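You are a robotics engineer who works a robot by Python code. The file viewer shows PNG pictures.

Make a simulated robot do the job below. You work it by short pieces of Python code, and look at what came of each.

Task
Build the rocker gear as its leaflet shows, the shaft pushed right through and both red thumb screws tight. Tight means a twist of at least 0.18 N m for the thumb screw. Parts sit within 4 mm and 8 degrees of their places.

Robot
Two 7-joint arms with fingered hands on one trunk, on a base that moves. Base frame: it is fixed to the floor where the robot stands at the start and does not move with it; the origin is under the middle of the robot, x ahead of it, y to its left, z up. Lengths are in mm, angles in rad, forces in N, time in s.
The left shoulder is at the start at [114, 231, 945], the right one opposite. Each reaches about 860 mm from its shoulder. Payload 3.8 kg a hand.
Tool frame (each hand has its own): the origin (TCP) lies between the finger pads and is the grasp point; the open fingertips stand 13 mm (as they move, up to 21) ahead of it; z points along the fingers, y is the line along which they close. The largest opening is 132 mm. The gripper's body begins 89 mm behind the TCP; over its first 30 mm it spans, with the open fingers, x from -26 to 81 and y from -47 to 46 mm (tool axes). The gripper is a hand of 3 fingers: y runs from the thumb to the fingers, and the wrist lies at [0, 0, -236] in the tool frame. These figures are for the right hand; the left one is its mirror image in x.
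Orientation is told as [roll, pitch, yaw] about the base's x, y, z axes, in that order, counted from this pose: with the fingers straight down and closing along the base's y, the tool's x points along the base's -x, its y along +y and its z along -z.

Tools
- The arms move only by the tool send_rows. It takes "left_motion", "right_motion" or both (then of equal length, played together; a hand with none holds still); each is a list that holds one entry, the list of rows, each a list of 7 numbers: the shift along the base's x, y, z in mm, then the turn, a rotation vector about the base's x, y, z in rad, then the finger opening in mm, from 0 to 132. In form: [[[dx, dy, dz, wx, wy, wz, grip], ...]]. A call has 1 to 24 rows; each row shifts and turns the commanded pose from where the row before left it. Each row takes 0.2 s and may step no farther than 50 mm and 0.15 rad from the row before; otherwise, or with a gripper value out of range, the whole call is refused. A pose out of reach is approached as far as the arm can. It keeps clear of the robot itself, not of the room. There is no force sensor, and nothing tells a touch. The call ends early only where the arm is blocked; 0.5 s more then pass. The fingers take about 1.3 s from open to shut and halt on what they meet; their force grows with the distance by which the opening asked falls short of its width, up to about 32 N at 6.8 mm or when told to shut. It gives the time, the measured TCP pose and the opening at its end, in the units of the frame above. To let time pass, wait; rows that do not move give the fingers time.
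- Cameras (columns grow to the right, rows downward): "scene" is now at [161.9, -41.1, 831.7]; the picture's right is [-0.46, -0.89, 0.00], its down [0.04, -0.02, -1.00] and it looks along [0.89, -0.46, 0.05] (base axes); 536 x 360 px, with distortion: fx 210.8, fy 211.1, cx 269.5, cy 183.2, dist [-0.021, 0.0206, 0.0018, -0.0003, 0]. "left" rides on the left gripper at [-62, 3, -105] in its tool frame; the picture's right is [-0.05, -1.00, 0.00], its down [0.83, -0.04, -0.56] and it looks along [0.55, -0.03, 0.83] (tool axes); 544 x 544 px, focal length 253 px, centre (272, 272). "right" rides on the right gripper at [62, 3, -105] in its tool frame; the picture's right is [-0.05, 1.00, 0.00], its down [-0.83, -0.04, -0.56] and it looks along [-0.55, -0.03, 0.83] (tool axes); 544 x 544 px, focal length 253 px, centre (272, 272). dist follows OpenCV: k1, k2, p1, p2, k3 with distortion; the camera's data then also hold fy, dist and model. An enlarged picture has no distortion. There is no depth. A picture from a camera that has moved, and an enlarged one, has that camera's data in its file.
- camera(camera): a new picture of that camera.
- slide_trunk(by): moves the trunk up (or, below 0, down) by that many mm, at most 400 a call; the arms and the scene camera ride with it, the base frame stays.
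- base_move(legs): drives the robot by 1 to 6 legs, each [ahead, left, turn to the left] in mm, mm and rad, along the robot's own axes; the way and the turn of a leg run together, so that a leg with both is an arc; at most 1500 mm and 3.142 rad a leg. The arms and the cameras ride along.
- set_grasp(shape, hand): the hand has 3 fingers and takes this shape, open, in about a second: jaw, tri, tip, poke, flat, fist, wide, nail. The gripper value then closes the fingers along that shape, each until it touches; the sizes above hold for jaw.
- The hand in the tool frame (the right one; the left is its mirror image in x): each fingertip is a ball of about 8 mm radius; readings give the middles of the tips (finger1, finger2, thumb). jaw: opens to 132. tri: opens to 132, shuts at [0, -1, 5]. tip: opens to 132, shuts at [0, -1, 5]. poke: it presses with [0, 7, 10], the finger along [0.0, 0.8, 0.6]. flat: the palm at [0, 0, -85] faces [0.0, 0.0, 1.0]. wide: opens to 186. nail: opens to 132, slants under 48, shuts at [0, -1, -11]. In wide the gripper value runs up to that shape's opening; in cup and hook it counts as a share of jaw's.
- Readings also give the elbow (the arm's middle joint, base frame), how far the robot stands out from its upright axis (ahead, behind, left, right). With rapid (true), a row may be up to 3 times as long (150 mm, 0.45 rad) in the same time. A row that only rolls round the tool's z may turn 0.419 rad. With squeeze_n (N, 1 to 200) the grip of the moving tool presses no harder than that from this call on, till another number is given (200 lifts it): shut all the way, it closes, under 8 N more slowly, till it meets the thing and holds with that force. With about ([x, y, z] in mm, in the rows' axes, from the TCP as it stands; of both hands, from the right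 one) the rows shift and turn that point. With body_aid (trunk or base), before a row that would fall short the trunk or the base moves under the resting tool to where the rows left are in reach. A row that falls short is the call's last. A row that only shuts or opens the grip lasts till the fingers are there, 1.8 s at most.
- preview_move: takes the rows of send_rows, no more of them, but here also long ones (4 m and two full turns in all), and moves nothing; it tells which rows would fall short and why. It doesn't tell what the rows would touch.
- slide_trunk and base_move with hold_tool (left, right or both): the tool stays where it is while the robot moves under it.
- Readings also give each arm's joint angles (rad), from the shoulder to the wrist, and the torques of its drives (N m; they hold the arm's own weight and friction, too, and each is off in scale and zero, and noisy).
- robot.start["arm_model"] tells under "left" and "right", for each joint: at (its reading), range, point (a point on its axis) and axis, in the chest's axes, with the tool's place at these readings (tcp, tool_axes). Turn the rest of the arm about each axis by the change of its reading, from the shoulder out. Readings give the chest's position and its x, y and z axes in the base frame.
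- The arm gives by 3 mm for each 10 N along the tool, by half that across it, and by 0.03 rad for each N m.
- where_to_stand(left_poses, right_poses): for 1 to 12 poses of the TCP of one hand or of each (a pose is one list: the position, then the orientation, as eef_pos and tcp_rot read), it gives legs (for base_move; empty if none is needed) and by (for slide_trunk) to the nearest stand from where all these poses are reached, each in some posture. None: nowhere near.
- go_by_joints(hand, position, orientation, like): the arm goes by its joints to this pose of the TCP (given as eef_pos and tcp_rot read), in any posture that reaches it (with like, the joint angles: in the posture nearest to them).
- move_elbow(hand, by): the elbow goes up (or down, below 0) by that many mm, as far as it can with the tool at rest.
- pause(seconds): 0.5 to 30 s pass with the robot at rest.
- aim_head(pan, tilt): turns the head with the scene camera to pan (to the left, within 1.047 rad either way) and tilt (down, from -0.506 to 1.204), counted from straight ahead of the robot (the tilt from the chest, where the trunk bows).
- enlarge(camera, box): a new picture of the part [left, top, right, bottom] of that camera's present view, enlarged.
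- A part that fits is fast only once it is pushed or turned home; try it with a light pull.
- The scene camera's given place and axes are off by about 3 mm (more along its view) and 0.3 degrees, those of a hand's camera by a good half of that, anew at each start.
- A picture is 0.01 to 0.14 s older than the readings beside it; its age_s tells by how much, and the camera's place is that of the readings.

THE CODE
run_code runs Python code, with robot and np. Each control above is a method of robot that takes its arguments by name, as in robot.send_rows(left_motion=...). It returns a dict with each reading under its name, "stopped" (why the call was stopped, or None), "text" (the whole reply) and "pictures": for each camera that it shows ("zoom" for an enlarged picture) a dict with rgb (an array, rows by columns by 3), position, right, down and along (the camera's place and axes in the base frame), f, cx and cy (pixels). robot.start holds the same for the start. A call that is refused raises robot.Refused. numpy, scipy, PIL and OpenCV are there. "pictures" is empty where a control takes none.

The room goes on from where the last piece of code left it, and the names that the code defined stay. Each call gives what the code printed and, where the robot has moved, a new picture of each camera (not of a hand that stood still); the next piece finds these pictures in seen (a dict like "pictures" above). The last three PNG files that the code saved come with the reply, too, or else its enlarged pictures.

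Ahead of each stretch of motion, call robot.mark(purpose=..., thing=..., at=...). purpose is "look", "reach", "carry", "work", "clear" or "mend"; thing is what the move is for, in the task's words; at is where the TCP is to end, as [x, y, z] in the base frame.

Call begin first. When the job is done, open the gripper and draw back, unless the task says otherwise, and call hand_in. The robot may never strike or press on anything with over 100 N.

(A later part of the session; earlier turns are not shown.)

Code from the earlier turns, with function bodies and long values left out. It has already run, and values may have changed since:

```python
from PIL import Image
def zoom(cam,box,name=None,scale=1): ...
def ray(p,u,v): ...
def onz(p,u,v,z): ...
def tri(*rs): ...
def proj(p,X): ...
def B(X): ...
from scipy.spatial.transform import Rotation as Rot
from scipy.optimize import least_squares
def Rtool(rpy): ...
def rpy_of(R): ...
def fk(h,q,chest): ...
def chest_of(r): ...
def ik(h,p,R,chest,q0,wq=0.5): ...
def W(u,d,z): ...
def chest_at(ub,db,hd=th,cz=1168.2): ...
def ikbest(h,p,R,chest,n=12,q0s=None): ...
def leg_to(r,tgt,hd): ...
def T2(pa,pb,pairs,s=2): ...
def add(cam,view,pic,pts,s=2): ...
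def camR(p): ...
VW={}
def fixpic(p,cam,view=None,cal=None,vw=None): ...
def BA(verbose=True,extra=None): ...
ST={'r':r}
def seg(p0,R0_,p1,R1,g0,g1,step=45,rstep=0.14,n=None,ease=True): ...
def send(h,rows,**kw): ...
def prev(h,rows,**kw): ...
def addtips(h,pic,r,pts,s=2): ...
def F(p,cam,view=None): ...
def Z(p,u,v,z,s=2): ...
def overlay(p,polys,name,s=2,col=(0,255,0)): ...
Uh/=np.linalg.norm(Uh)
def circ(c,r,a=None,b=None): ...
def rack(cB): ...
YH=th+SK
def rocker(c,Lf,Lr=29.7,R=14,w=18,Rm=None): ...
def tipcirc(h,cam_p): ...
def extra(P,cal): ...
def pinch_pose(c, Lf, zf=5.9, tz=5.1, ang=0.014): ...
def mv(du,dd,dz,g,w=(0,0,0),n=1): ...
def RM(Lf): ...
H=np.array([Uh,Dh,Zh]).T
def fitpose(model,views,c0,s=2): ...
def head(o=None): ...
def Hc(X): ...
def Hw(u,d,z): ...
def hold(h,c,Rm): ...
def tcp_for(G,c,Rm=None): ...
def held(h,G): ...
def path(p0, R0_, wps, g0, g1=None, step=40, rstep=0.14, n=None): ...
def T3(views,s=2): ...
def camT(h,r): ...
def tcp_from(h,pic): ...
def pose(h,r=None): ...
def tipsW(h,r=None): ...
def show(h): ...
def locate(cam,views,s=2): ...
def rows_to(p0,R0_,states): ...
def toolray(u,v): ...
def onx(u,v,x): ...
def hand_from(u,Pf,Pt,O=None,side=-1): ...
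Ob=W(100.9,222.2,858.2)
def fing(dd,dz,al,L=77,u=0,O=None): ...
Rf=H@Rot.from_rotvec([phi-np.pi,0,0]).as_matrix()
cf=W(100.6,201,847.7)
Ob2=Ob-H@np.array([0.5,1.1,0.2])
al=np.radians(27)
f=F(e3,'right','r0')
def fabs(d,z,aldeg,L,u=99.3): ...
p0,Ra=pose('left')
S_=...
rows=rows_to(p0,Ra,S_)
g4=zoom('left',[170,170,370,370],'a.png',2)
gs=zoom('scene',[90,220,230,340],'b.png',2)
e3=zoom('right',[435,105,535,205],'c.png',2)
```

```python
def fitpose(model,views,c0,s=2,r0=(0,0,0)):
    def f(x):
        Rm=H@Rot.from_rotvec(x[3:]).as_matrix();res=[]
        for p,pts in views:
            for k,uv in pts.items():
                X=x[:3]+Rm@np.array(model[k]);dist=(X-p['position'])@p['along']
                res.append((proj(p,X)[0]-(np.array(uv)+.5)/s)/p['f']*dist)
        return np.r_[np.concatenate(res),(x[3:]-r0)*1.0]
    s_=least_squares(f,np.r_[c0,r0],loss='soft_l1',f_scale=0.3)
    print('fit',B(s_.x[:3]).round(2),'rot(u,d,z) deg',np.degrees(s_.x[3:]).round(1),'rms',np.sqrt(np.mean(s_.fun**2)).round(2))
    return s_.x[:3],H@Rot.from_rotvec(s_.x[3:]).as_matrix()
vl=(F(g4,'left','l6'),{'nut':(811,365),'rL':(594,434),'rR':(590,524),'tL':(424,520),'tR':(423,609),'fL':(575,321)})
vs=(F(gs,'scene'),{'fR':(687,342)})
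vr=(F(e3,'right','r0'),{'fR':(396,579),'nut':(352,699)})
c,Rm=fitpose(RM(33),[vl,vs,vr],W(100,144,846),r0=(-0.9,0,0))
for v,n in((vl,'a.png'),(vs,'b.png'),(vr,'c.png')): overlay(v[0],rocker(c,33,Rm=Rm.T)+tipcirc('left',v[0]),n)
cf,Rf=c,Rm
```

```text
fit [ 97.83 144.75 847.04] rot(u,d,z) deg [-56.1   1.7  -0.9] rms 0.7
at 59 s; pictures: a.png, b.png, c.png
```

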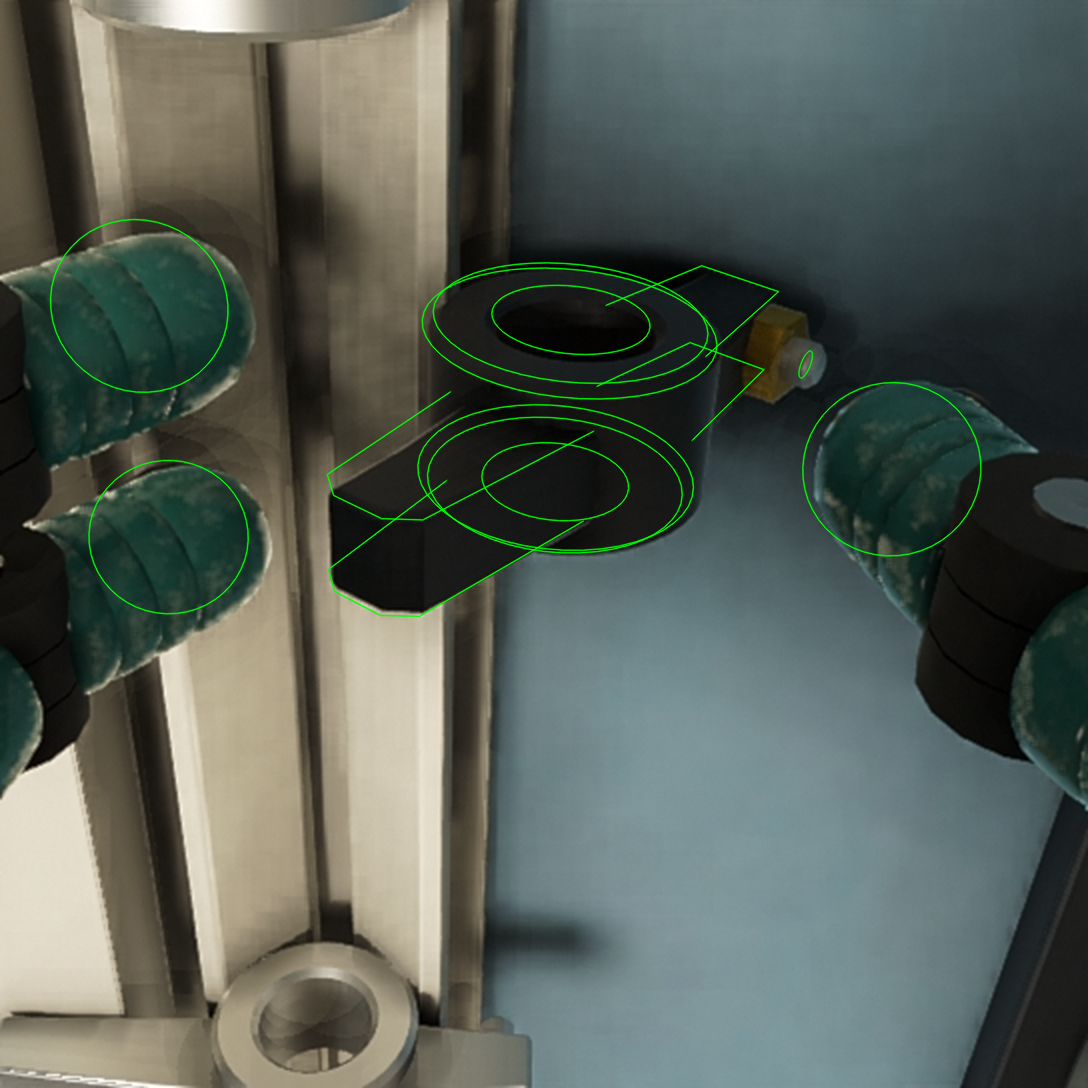

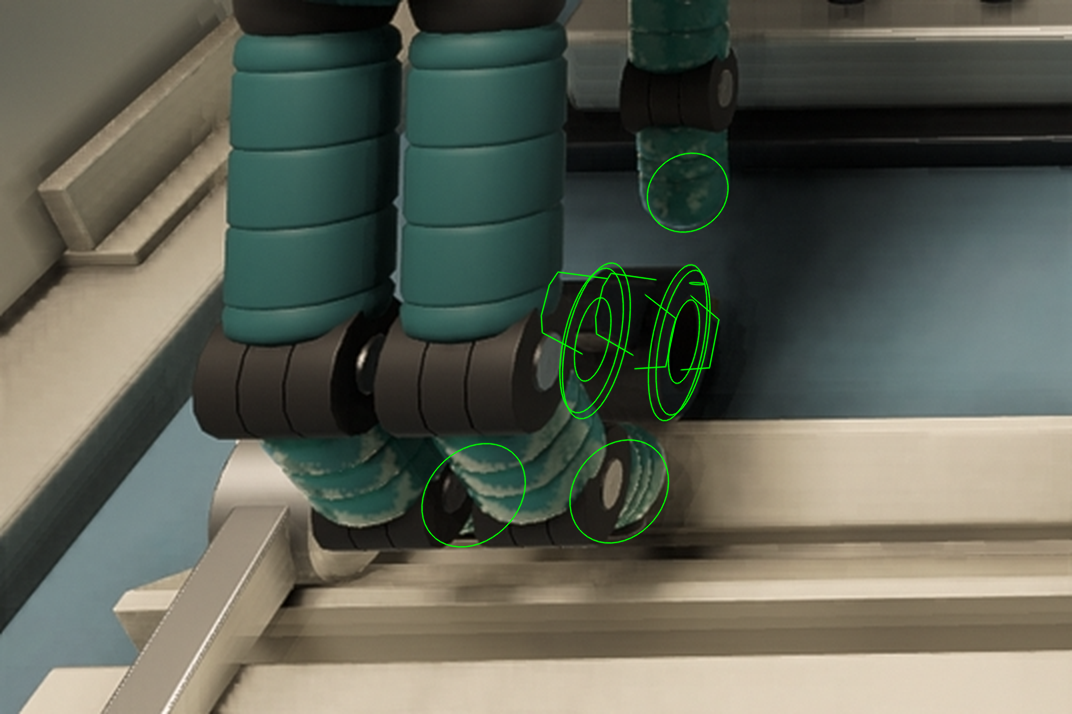

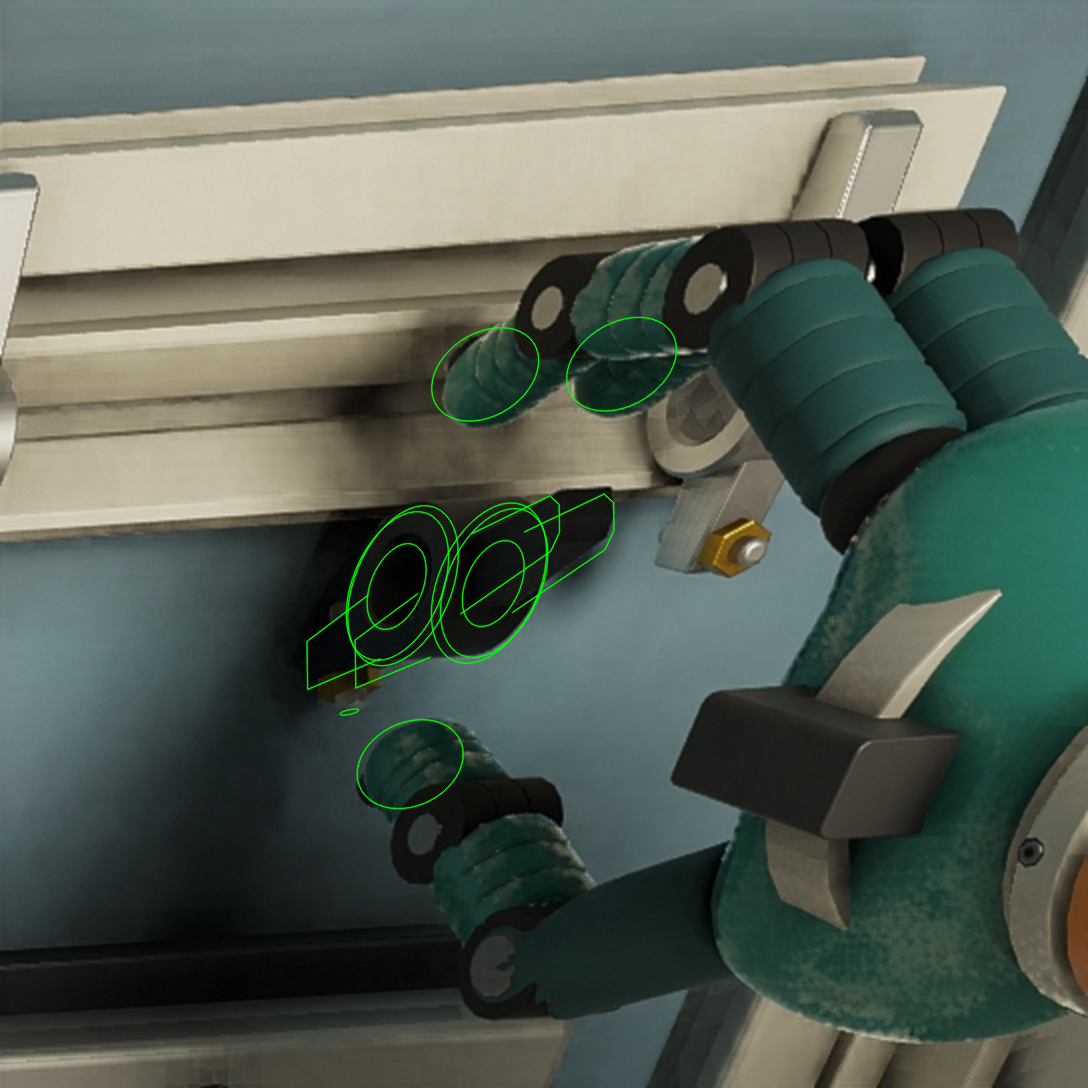

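```python
Oq=W(98.2,0,0)-H@np.array([0.8,1.1,0.2])
def hq(Pf,Pt,u=98.2):
    O=W(u,144,846)-H@np.array([0.8,1.1,0.2])
    return hand_from(0,(Pf[0]-144,Pf[1]-846),(Pt[0]-144,Pt[1]-846),O,side=1)
p0,Ra=pose('left')
S_=[hq((110,862),(176,854)),hq((113,869),(174,851)),hq((116,875),(172,848.5)),hq((119,879),(169,846.5)),hq((124,875),(167.3,845.3)),hq((128.5,869),(167,845)),hq((132.5,863.8),(166.6,845))]
rows=rows_to(p0,Ra,S_)
for k,g in enumerate((51.5,47.5,44.2,44.2,38.6,33.4,28.3)): rows[k][6]=g
rows+=mv(0,0,0,18)
print(np.array(rows),[round(s[2],1) for s in S_])
r=send('left',rows,squeeze_n=8)
print([B(t+VW['l6'][:3]).round(1) for t in tipsW('left')])
g4=zoom('left',[170,170,370,370]);gs=zoom('scene',[110,220,230,340]);e3=zoom('right',[435,105,535,205])
for p,cam,v,n in((g4,'left','l6','a.png'),(gs,'scene',None,'b.png'),(e3,'right','r0','c.png')): overlay(F(p,cam,v),rocker(cf,33,Rm=Rf.T),n)
```

```text
[[ 1.08  0.62  2.04  0.02  0.12 -0.   51.5 ]
 [ 1.22 -0.23  1.88  0.03  0.16 -0.   47.5 ]
 [ 1.14 -0.22  1.54  0.03  0.15  0.   44.2 ]
 [ 0.53 -0.1   0.73  0.03  0.13 -0.   44.2 ]
 [ 1.54 -0.29 -2.94  0.01  0.03  0.   38.6 ]
 [ 1.66 -0.31 -3.5  -0.01 -0.04 -0.   33.4 ]
 [ 1.38 -0.26 -2.98 -0.01 -0.04 -0.   28.3 ]
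 [ 0.    0.    0.    0.    0.    0.   18.  ]] [49.5, 47.0, 45.7, 44.0, 38.6, 33.3, 28.4]
Traceback (most recent call last):
  File "code70", line 12, in <module>
    r=send('left',rows,squeeze_n=8)
  File "code22", line 15, in send
    r=robot.send_rows(**{h+'_motion':[rows]},**kw);ST['r']=r
Refused: row 2 steps farther than a row can; nothing moved
at 59 s; pictures: scene
```

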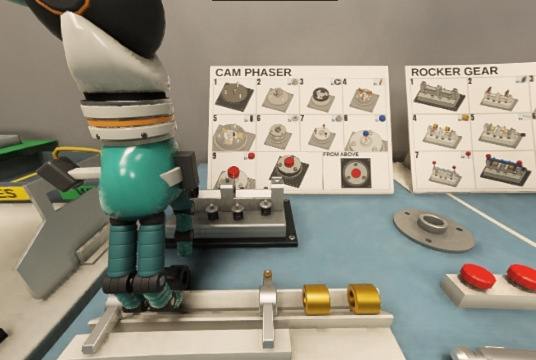

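```python
def split(rows,lim=0.145):
    out=[]
    for w in rows:
        w=np.array(w);n=max(1,int(np.ceil(np.linalg.norm(w[3:6])/lim)),int(np.ceil(np.linalg.norm(w[:3])/48)))
        out+=[[float(v) for v in np.r_[w[:6]/n,w[6]]] for _ in range(n)]
    return out
S_=[hq((109.5,861),(176,854.5)),hq((112,866.5),(174.5,852)),hq((114,871.5),(173,850)),hq((116.5,875.7),(171,848)),hq((119,879),(169,846.5)),hq((124,875),(167.3,845.3)),hq((128.5,869),(167,845)),hq((132.5,863.8),(166.6,845))]
rows=rows_to(p0,Ra,S_)
for k,g in enumerate((52,48,48,44.2,44.2,38.6,33.4,28.3)): rows[k][6]=g
rows=split(rows)+mv(0,0,0,18)
r=send('left',rows,squeeze_n=8)
print([B(t+VW['l6'][:3]).round(1) for t in tipsW('left')])
g4=zoom('left',[170,170,370,370]);gs=zoom('scene',[110,220,230,340]);e3=zoom('right',[435,105,535,205])
for p,cam,v,n in((g4,'left','l6','a.png'),(gs,'scene',None,'b.png'),(e3,'right','r0','c.png')): overlay(F(p,cam,v),rocker(cf,33,Rm=Rf.T),n)
```

```text
t 61.4 stop None | left B [ 96.7 148.6 859.2] H [ -42. -136.  -28.] rot [0.552, -0.001, 1.383] w 27.1 tips [[-11.7, 19.6, 5.4], [12.1, 20.9, 4.7], [-0.4, -20.3, 3.1]] q [1.761, 0.759, -1.803, 1.552, -0.939, 1.358, 0.941] tau [14.55, 3.33, 5.87, -1.26, 0.19, 0.3, -0.1]
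[array([ 86.1, 130.1, 865.1]), array([109.9, 129.6, 866.3]), array([ 97. , 165.4, 846.1])]
at 61 s; pictures: scene, left, a.png, b.png, c.png
```

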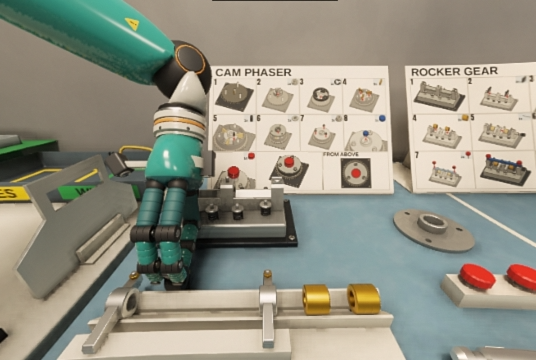

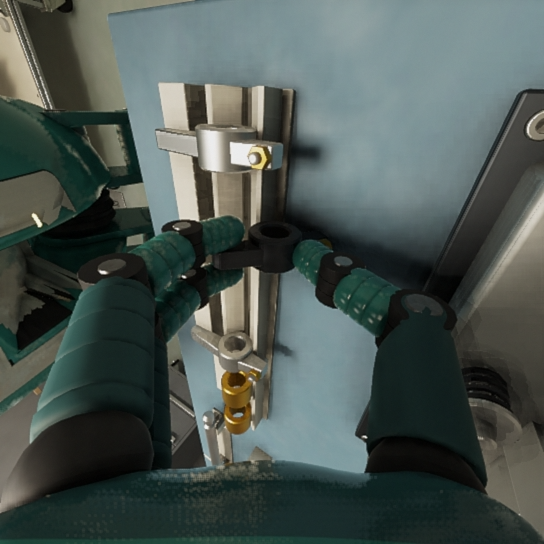

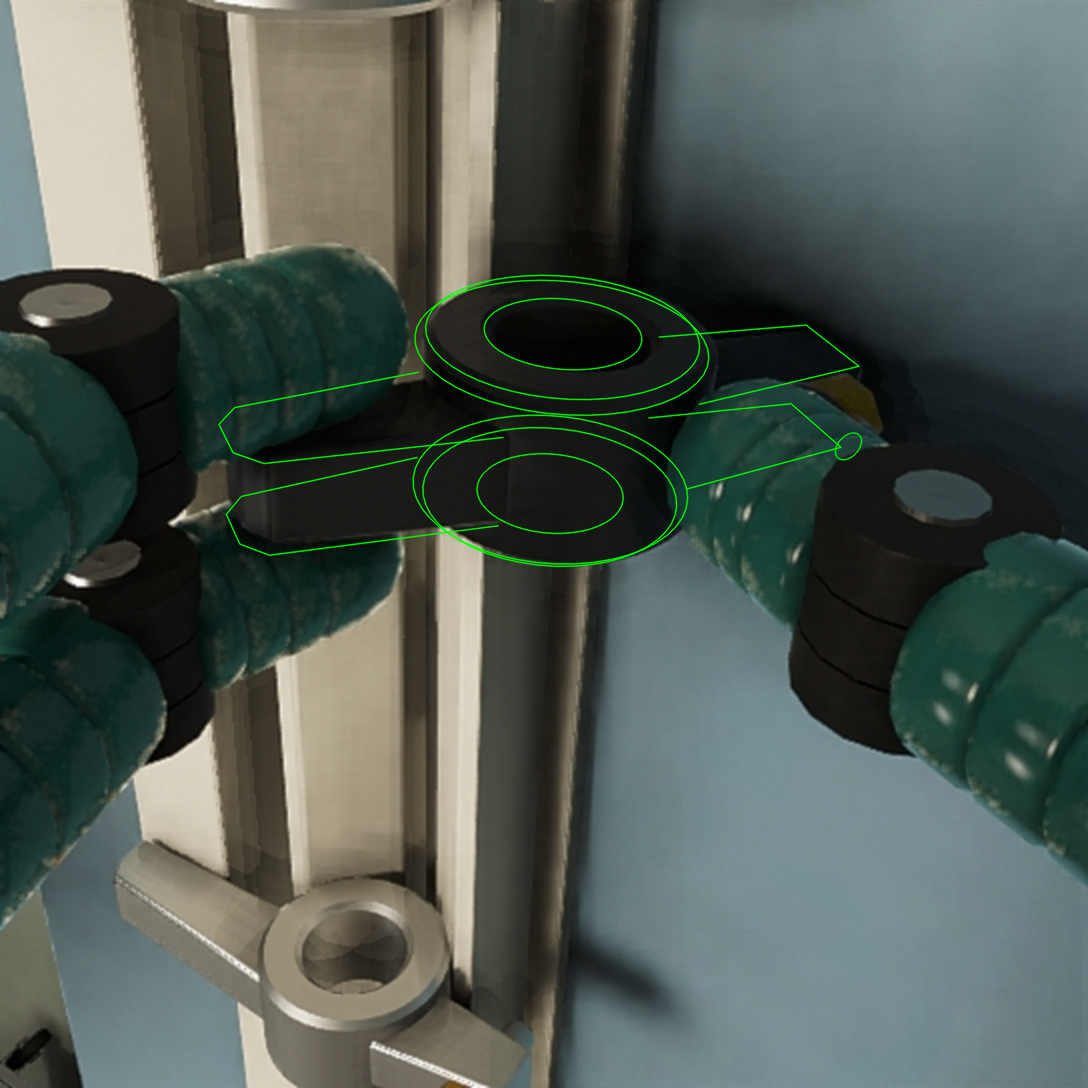

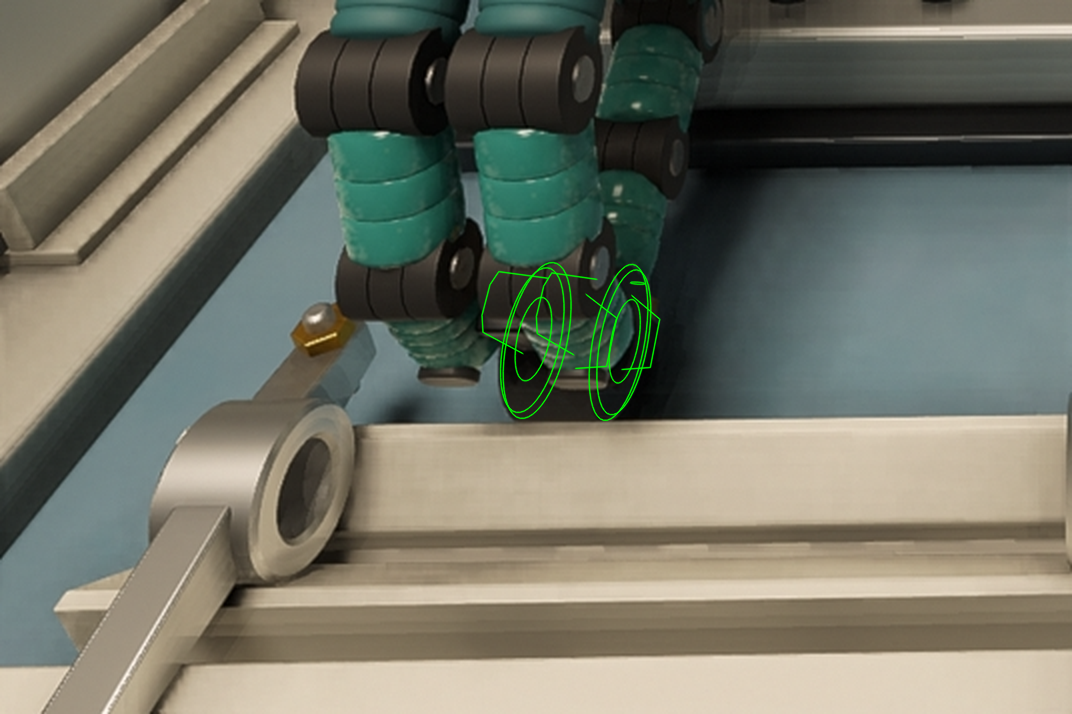

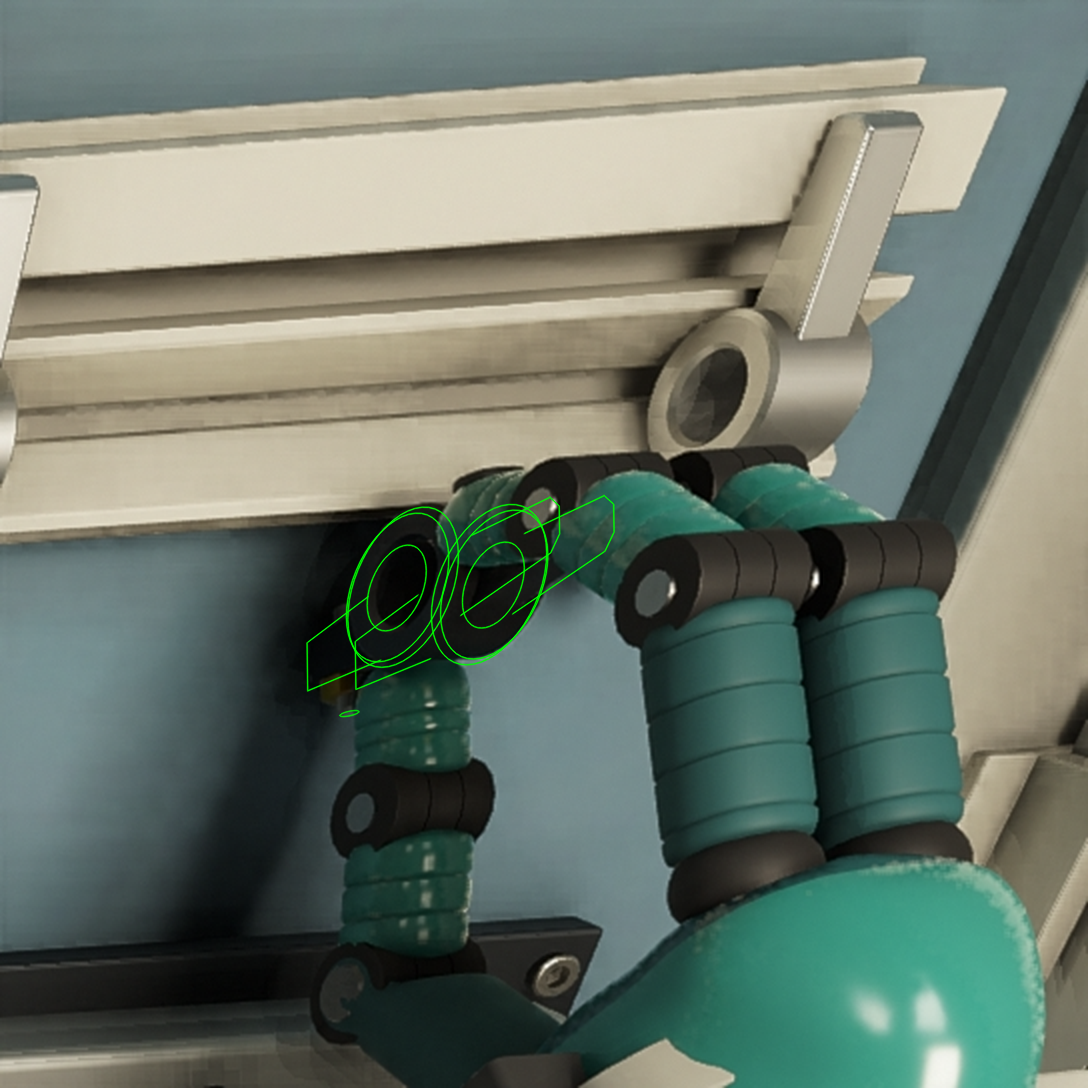

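```python
robot.mark(purpose='carry',thing='fallen dark rocker',at=[float(v) for v in Hw(63,-4,14)])
p0,Ra=pose('left');Rd=Rot.from_rotvec(0.28*Uh).as_matrix()
r=send('left',mv(0,2,6,18)+mv(0,2,5,18,w=0.1*Uh)+mv(0,2,4,18,w=0.12*Uh)+mv(0,0,0,18,n=2))
g5=zoom('left',[170,170,370,370],'a.png',2);gs=zoom('scene',[110,210,230,330],'b.png',2)
```

```text
t 62.9 stop None | left B [ 97.1 155.3 872.8] H [ -41.6 -129.2  -14.4] rot [0.328, 0.001, 1.383] w 16.6 tips [[-11.8, 17.9, 6.2], [11.7, 18.4, 5.7], [-0.3, -18.0, 3.3]] q [1.864, 0.841, -1.845, 1.772, -1.1, 1.18, 1.105] tau [13.96, 3.56, 6.34, -1.58, 0.26, 0.22, -0.16]
at 63 s; pictures: scene, left, a.png, b.png
```

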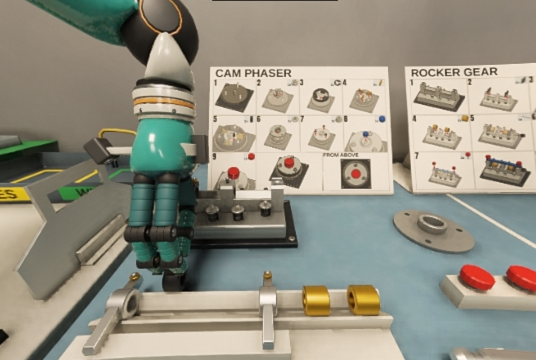

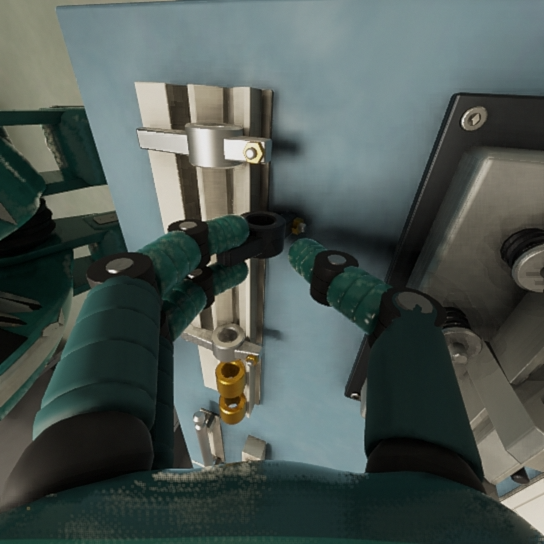

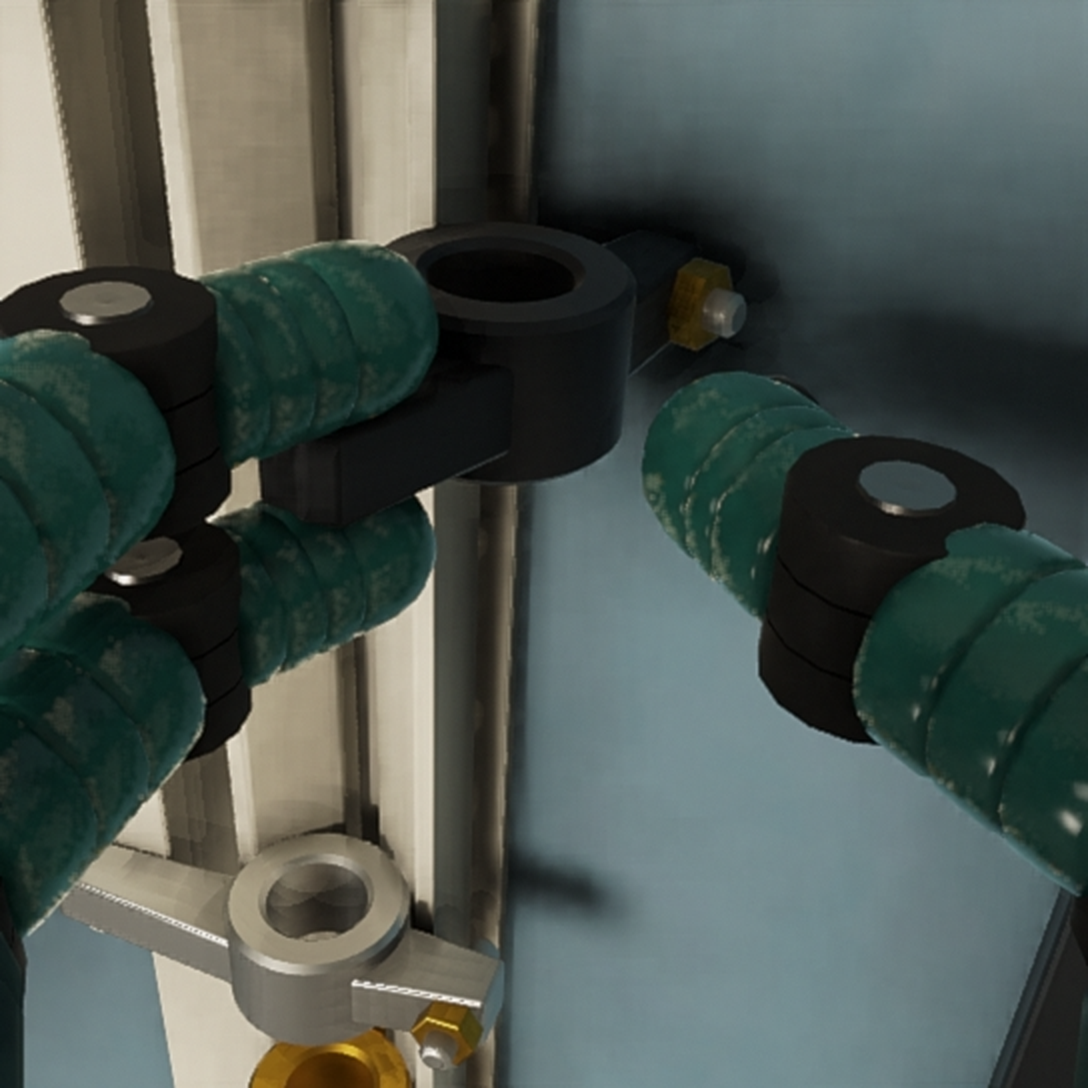

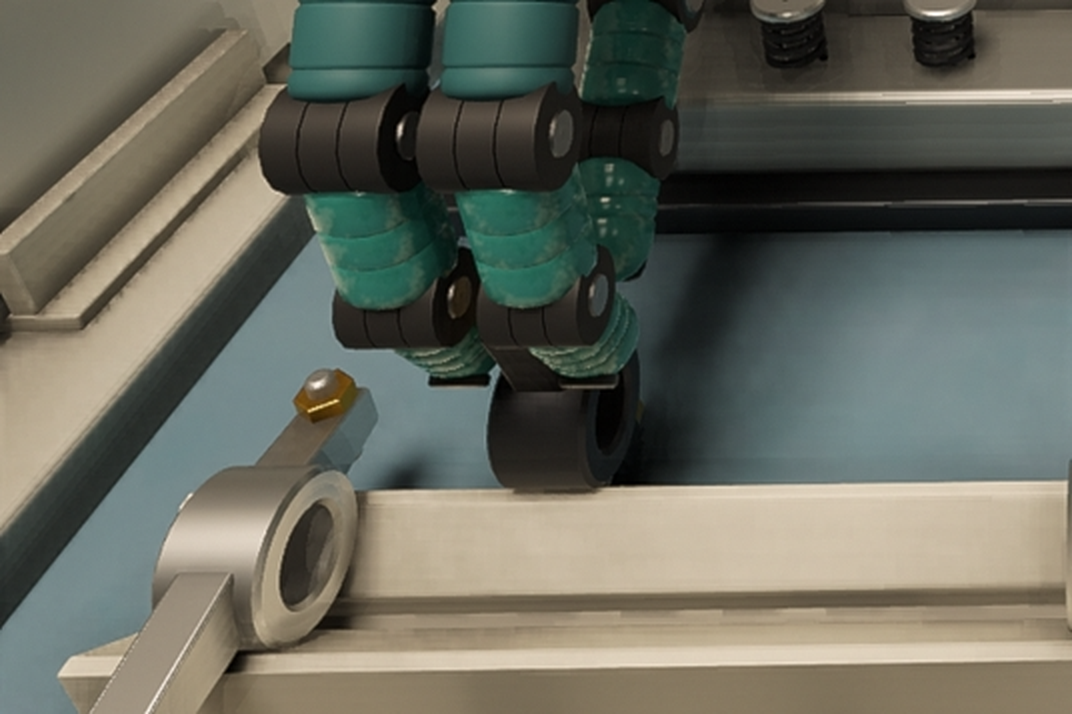

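```python
pl=robot.camera(camera='left')['pictures']['left']
Image.fromarray(pl['rgb']).resize((1088,1088),Image.LANCZOS).save('a.png')
ps=robot.camera(camera='scene')['pictures']['scene']
c=proj(F(ps,'scene'),W(98,147,847))[0];print(c)
gs=zoom('scene',[c[0]-45,c[1]-35,c[0]+45,c[1]+25],'b.png',2)
c=proj(F(pl,'left'),W(98,147,847))[0];print(c)
g5=zoom('left',[c[0]-80,c[1]-80,c[0]+80,c[1]+80],'c.png',2)
```

```text
[178.45 276.43]
[269.21 235.18]
at 63 s; pictures: a.png, b.png, c.png
```

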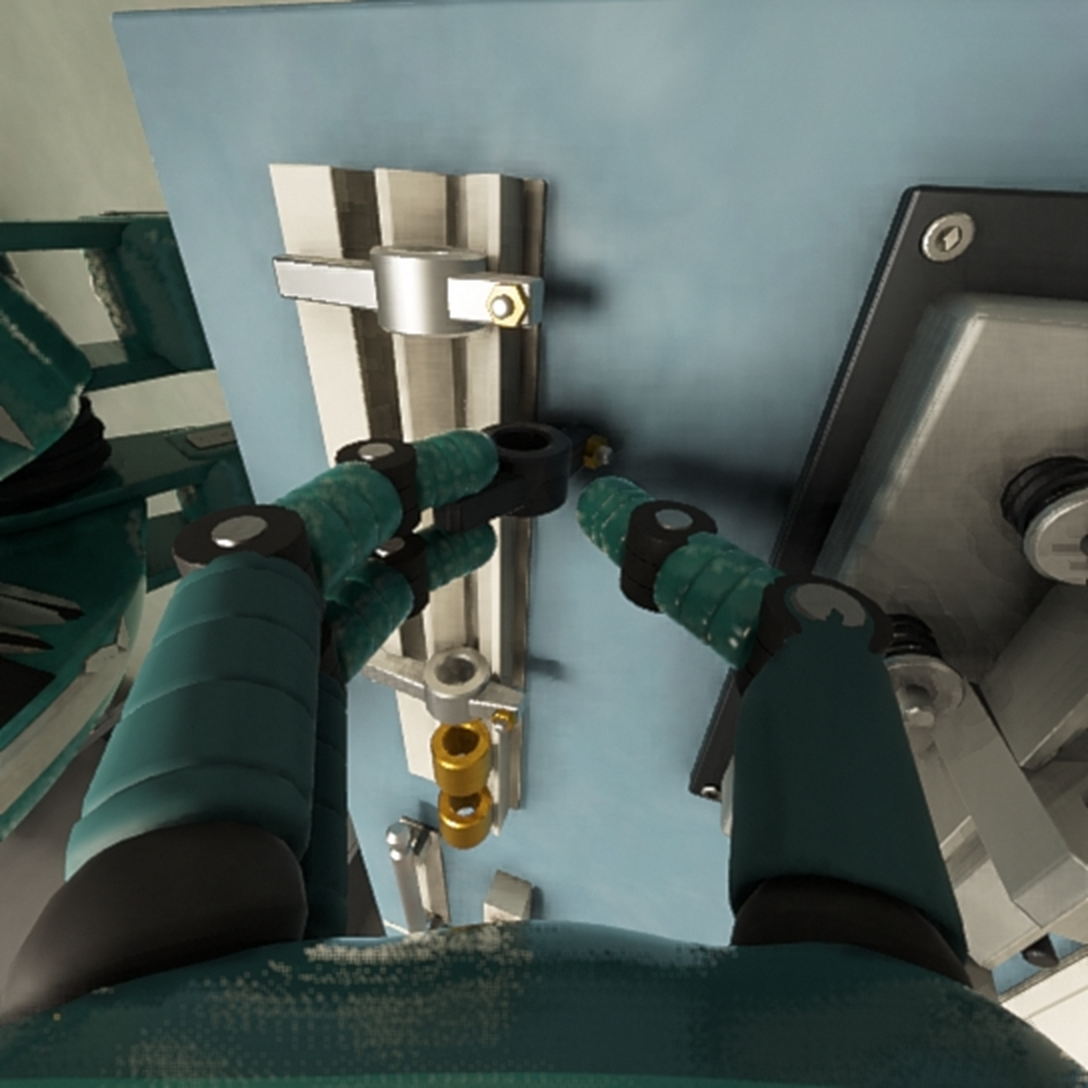

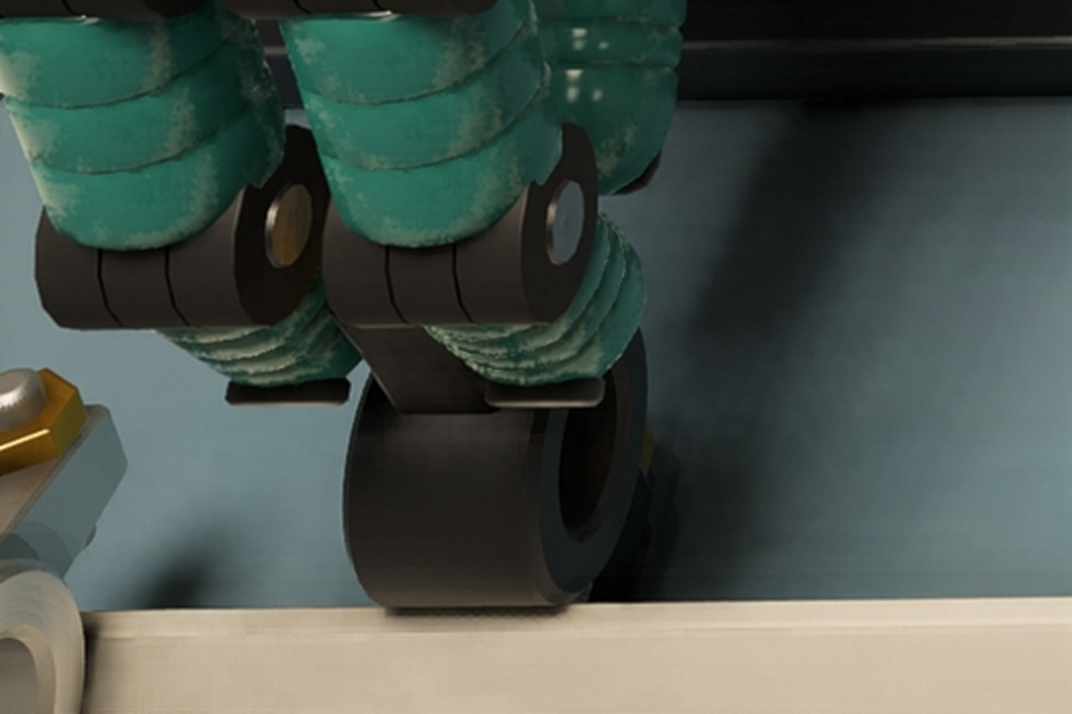

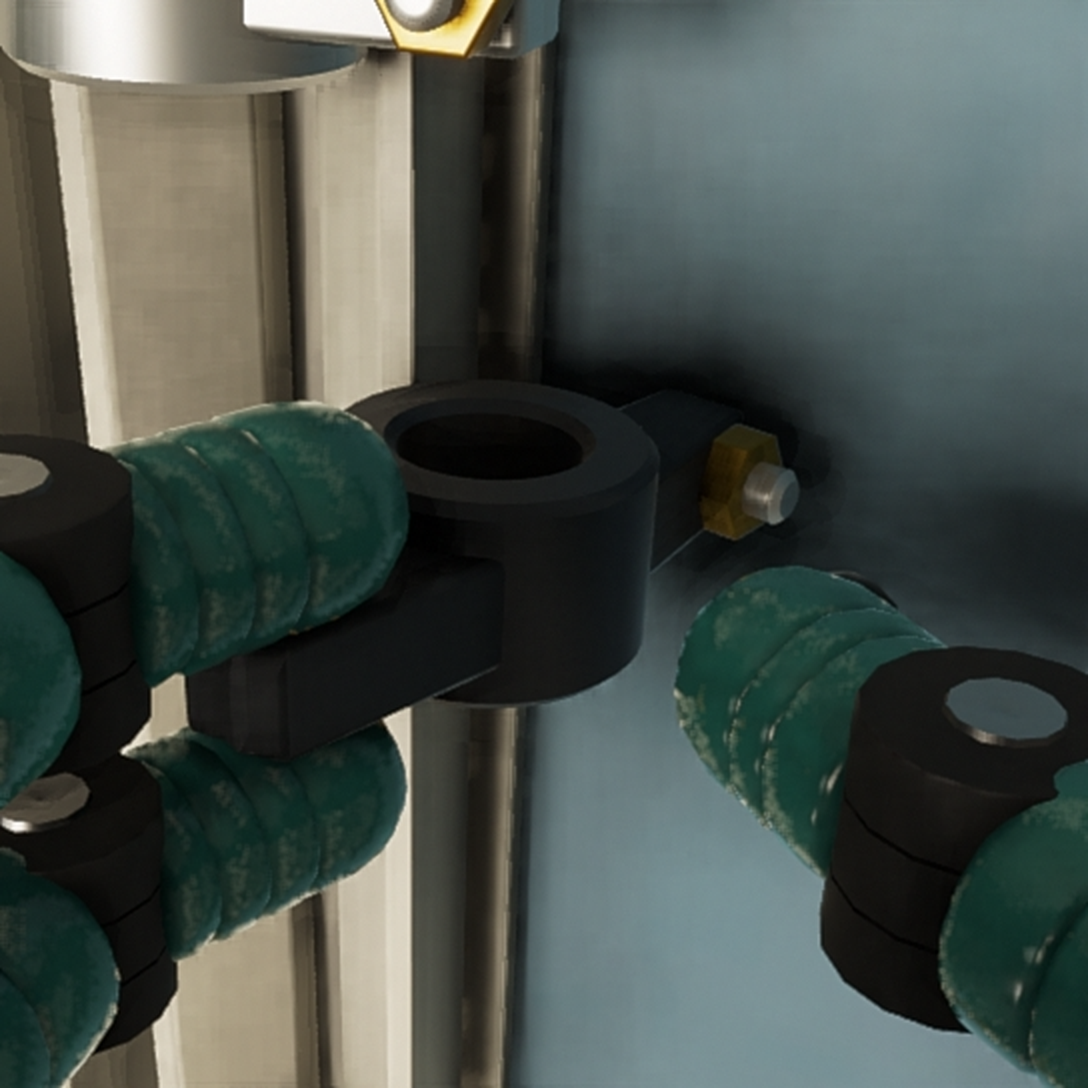

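```python
G5=F(g5,'left','l6');GS=F(gs,'scene')
c,Rm=fitpose(RM(33),[(G5,{'nut':(786,495),'tL':(288,649),'tR':(290,757),'rL':(503,561),'rR':(498,667),'fL':(490,445)})],W(98,144,847),r0=(-1,0,0))
overlay(G5,rocker(c,33,Rm=Rm.T)+tipcirc('left',G5),'a.png')
overlay(GS,rocker(c,33,Rm=Rm.T)+tipcirc('left',GS),'b.png')
for t in tipsW('left'): print(B(t).round(1),(Rm.T@(t-c)).round(1))
for pt in [(0,29.7,7.7),(0,29.7,-2),(0,25,14.3),(0,-33,0)]: print(pt,B(c+Rm@np.array(pt)).round(1))
```

```text
fit [ 98.2  143.78 848.73] rot(u,d,z) deg [-70.4  -1.5   1.5] rms 0.2
[ 85.5 136.4 872.5] [-12.9 -24.7   1.6]
[109.  136.4 873.2] [ 10.6 -25.6   0.7]
[ 96.6 171.5 863.7] [-0.2 -4.8 31.1]
(0, 29.7, 7.7) [ 97.6 161.  823.3]
(0, 29.7, -2) [ 98.  151.9 820.1]
(0, 25, 14.3) [ 97.3 165.6 830. ]
(0, -33, 0) [ 98.5 132.7 879.8]
at 63 s; pictures: a.png, b.png
```

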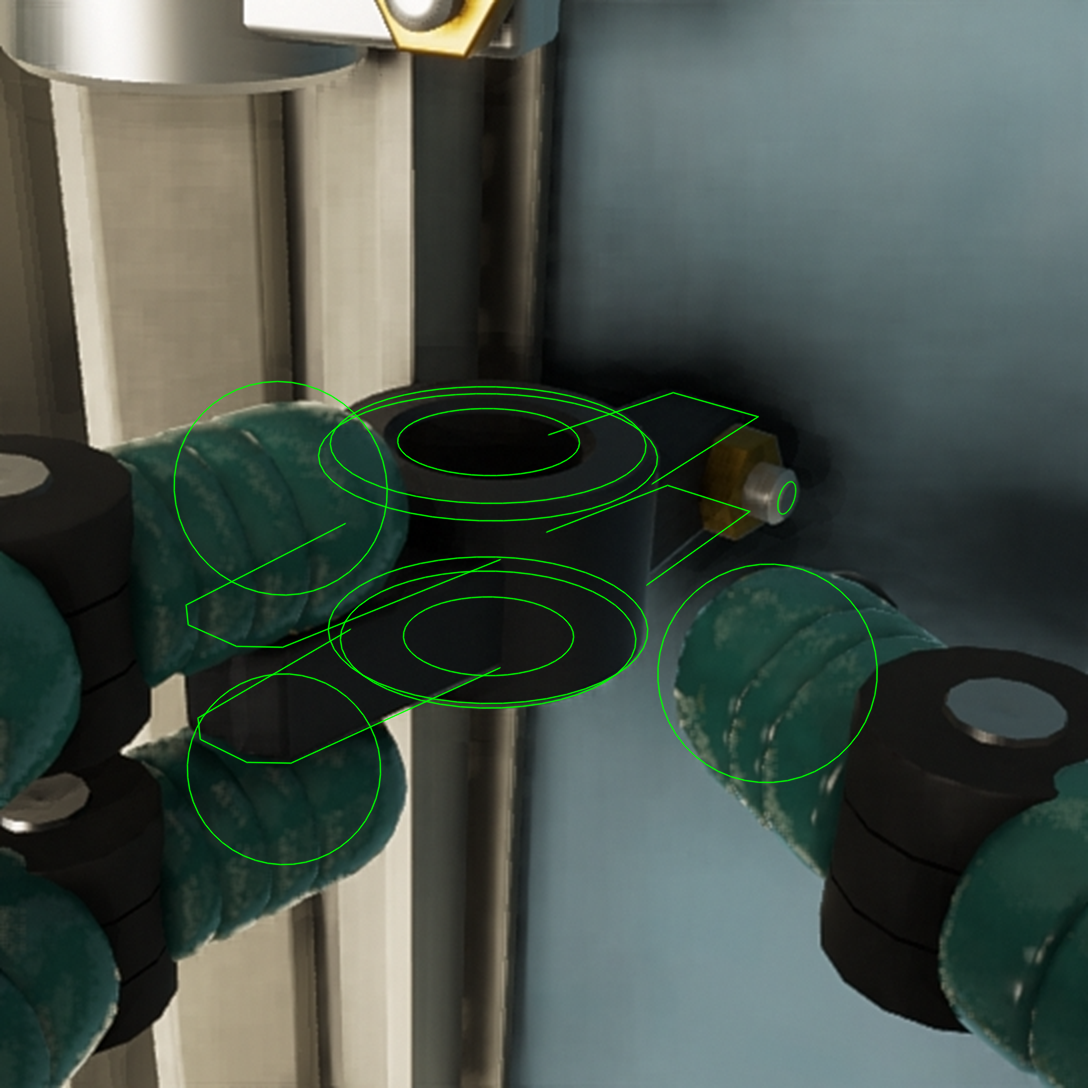

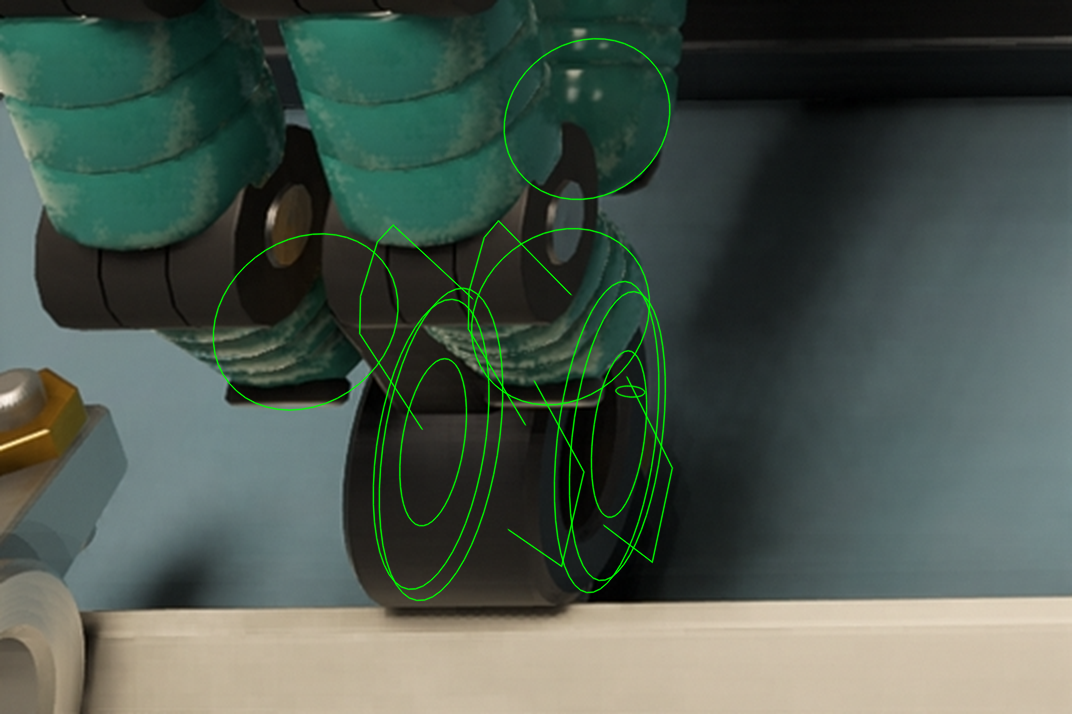

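```python
OFF=H@np.array([0.8,1.1,0.2])
p0,R0_=pose('left');ft=np.mean(np.array(ST['r']['left_fingertips'])[:2],0)
Pf0=B(p0+R0_@ft+OFF);print(Pf0)
def byfing(Pf,angdeg,ft):
    R=Rot.from_rotvec(np.radians(angdeg)*Uh).as_matrix()@Rtool([0,0,YH+np.pi/2])
    return W(*Pf)-OFF-R@ft,R
S=[0.04,0.15,0.32,0.5,0.68,0.84,0.95,1.0]
st=[]
for s in S:
    z=Pf0[2]-0.5*min(1,s/0.3)+2.8*max(0,(s-0.6)/0.4)
    p,R=byfing((Pf0[0]+(97.5-Pf0[0])*s,Pf0[1]+(205-Pf0[1])*s,z),-19+34*s,ft);st.append((p,R,18))
rows=rows_to(p0,R0_,st);print(np.round(rows,2));prev('left',rows)
```

```text
[ 98.   137.5  873.03]
[[ 2.66 -0.49  0.32 -0.   -0.02  0.   18.  ]
 [ 7.24 -1.4   1.06 -0.01 -0.06  0.   18.  ]
 [11.03 -2.13  1.66 -0.02 -0.1  -0.   18.  ]
 [11.48 -2.22  1.99 -0.02 -0.1  -0.   18.  ]
 [11.27 -2.18  2.49 -0.02 -0.1  -0.   18.  ]
 [ 9.85 -1.9   2.76 -0.02 -0.09 -0.   18.  ]
 [ 6.69 -1.29  1.85 -0.01 -0.06  0.   18.  ]
 [ 3.02 -0.58  0.83 -0.01 -0.03  0.   18.  ]]
every row is in reach
left fingertips at the last pose, as now bent (base frame): [[1125.0, -435.0, 876.0], [1121.0, -459.0, 876.0], [1158.0, -454.0, 888.0]]
at 63 s; pictures: scene
```

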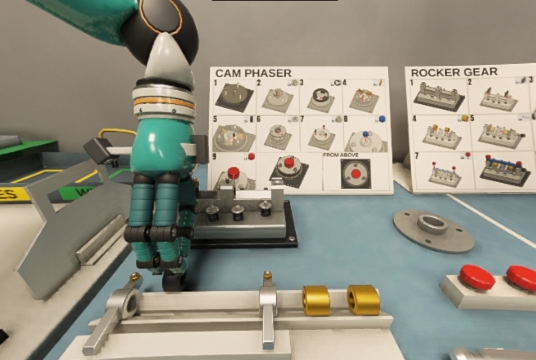

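```python
robot.mark(purpose='mend',thing='fallen short dark rocker',at=[float(v) for v in st[-1][0]])
r=send('left',rows)
pl=robot.camera(camera='left')['pictures']['left']
c=proj(F(pl,'left'),W(98,202,850))[0];print(c)
g6=zoom('left',[c[0]-80,c[1]-80,c[0]+80,c[1]+80],'c.png',2)
ps=robot.camera(camera='scene')['pictures']['scene']
c=proj(F(ps,'scene'),W(98,202,850))[0];print(c)
gs=zoom('scene',[c[0]-45,c[1]-32,c[0]+45,c[1]+28],'b.png',2)
```

```text
t 65.1 stop None | left B [ 97.4 219.7 887.6] H [-40.6 -64.8   0.4] rot [-0.258, -0.0, 1.389] w 17.6 tips [[-12.0, 16.7, 5.3], [12.5, 16.8, 5.3], [-0.3, -18.0, 3.3]] q [2.028, 0.883, -1.977, 2.065, -1.784, 0.951, 1.677] tau [12.5, 3.72, 5.47, -1.77, -0.49, -0.03, -0.12]
[224.13 228.68]
[193.11 242.57]
at 65 s; pictures: scene, left, c.png, b.png
```

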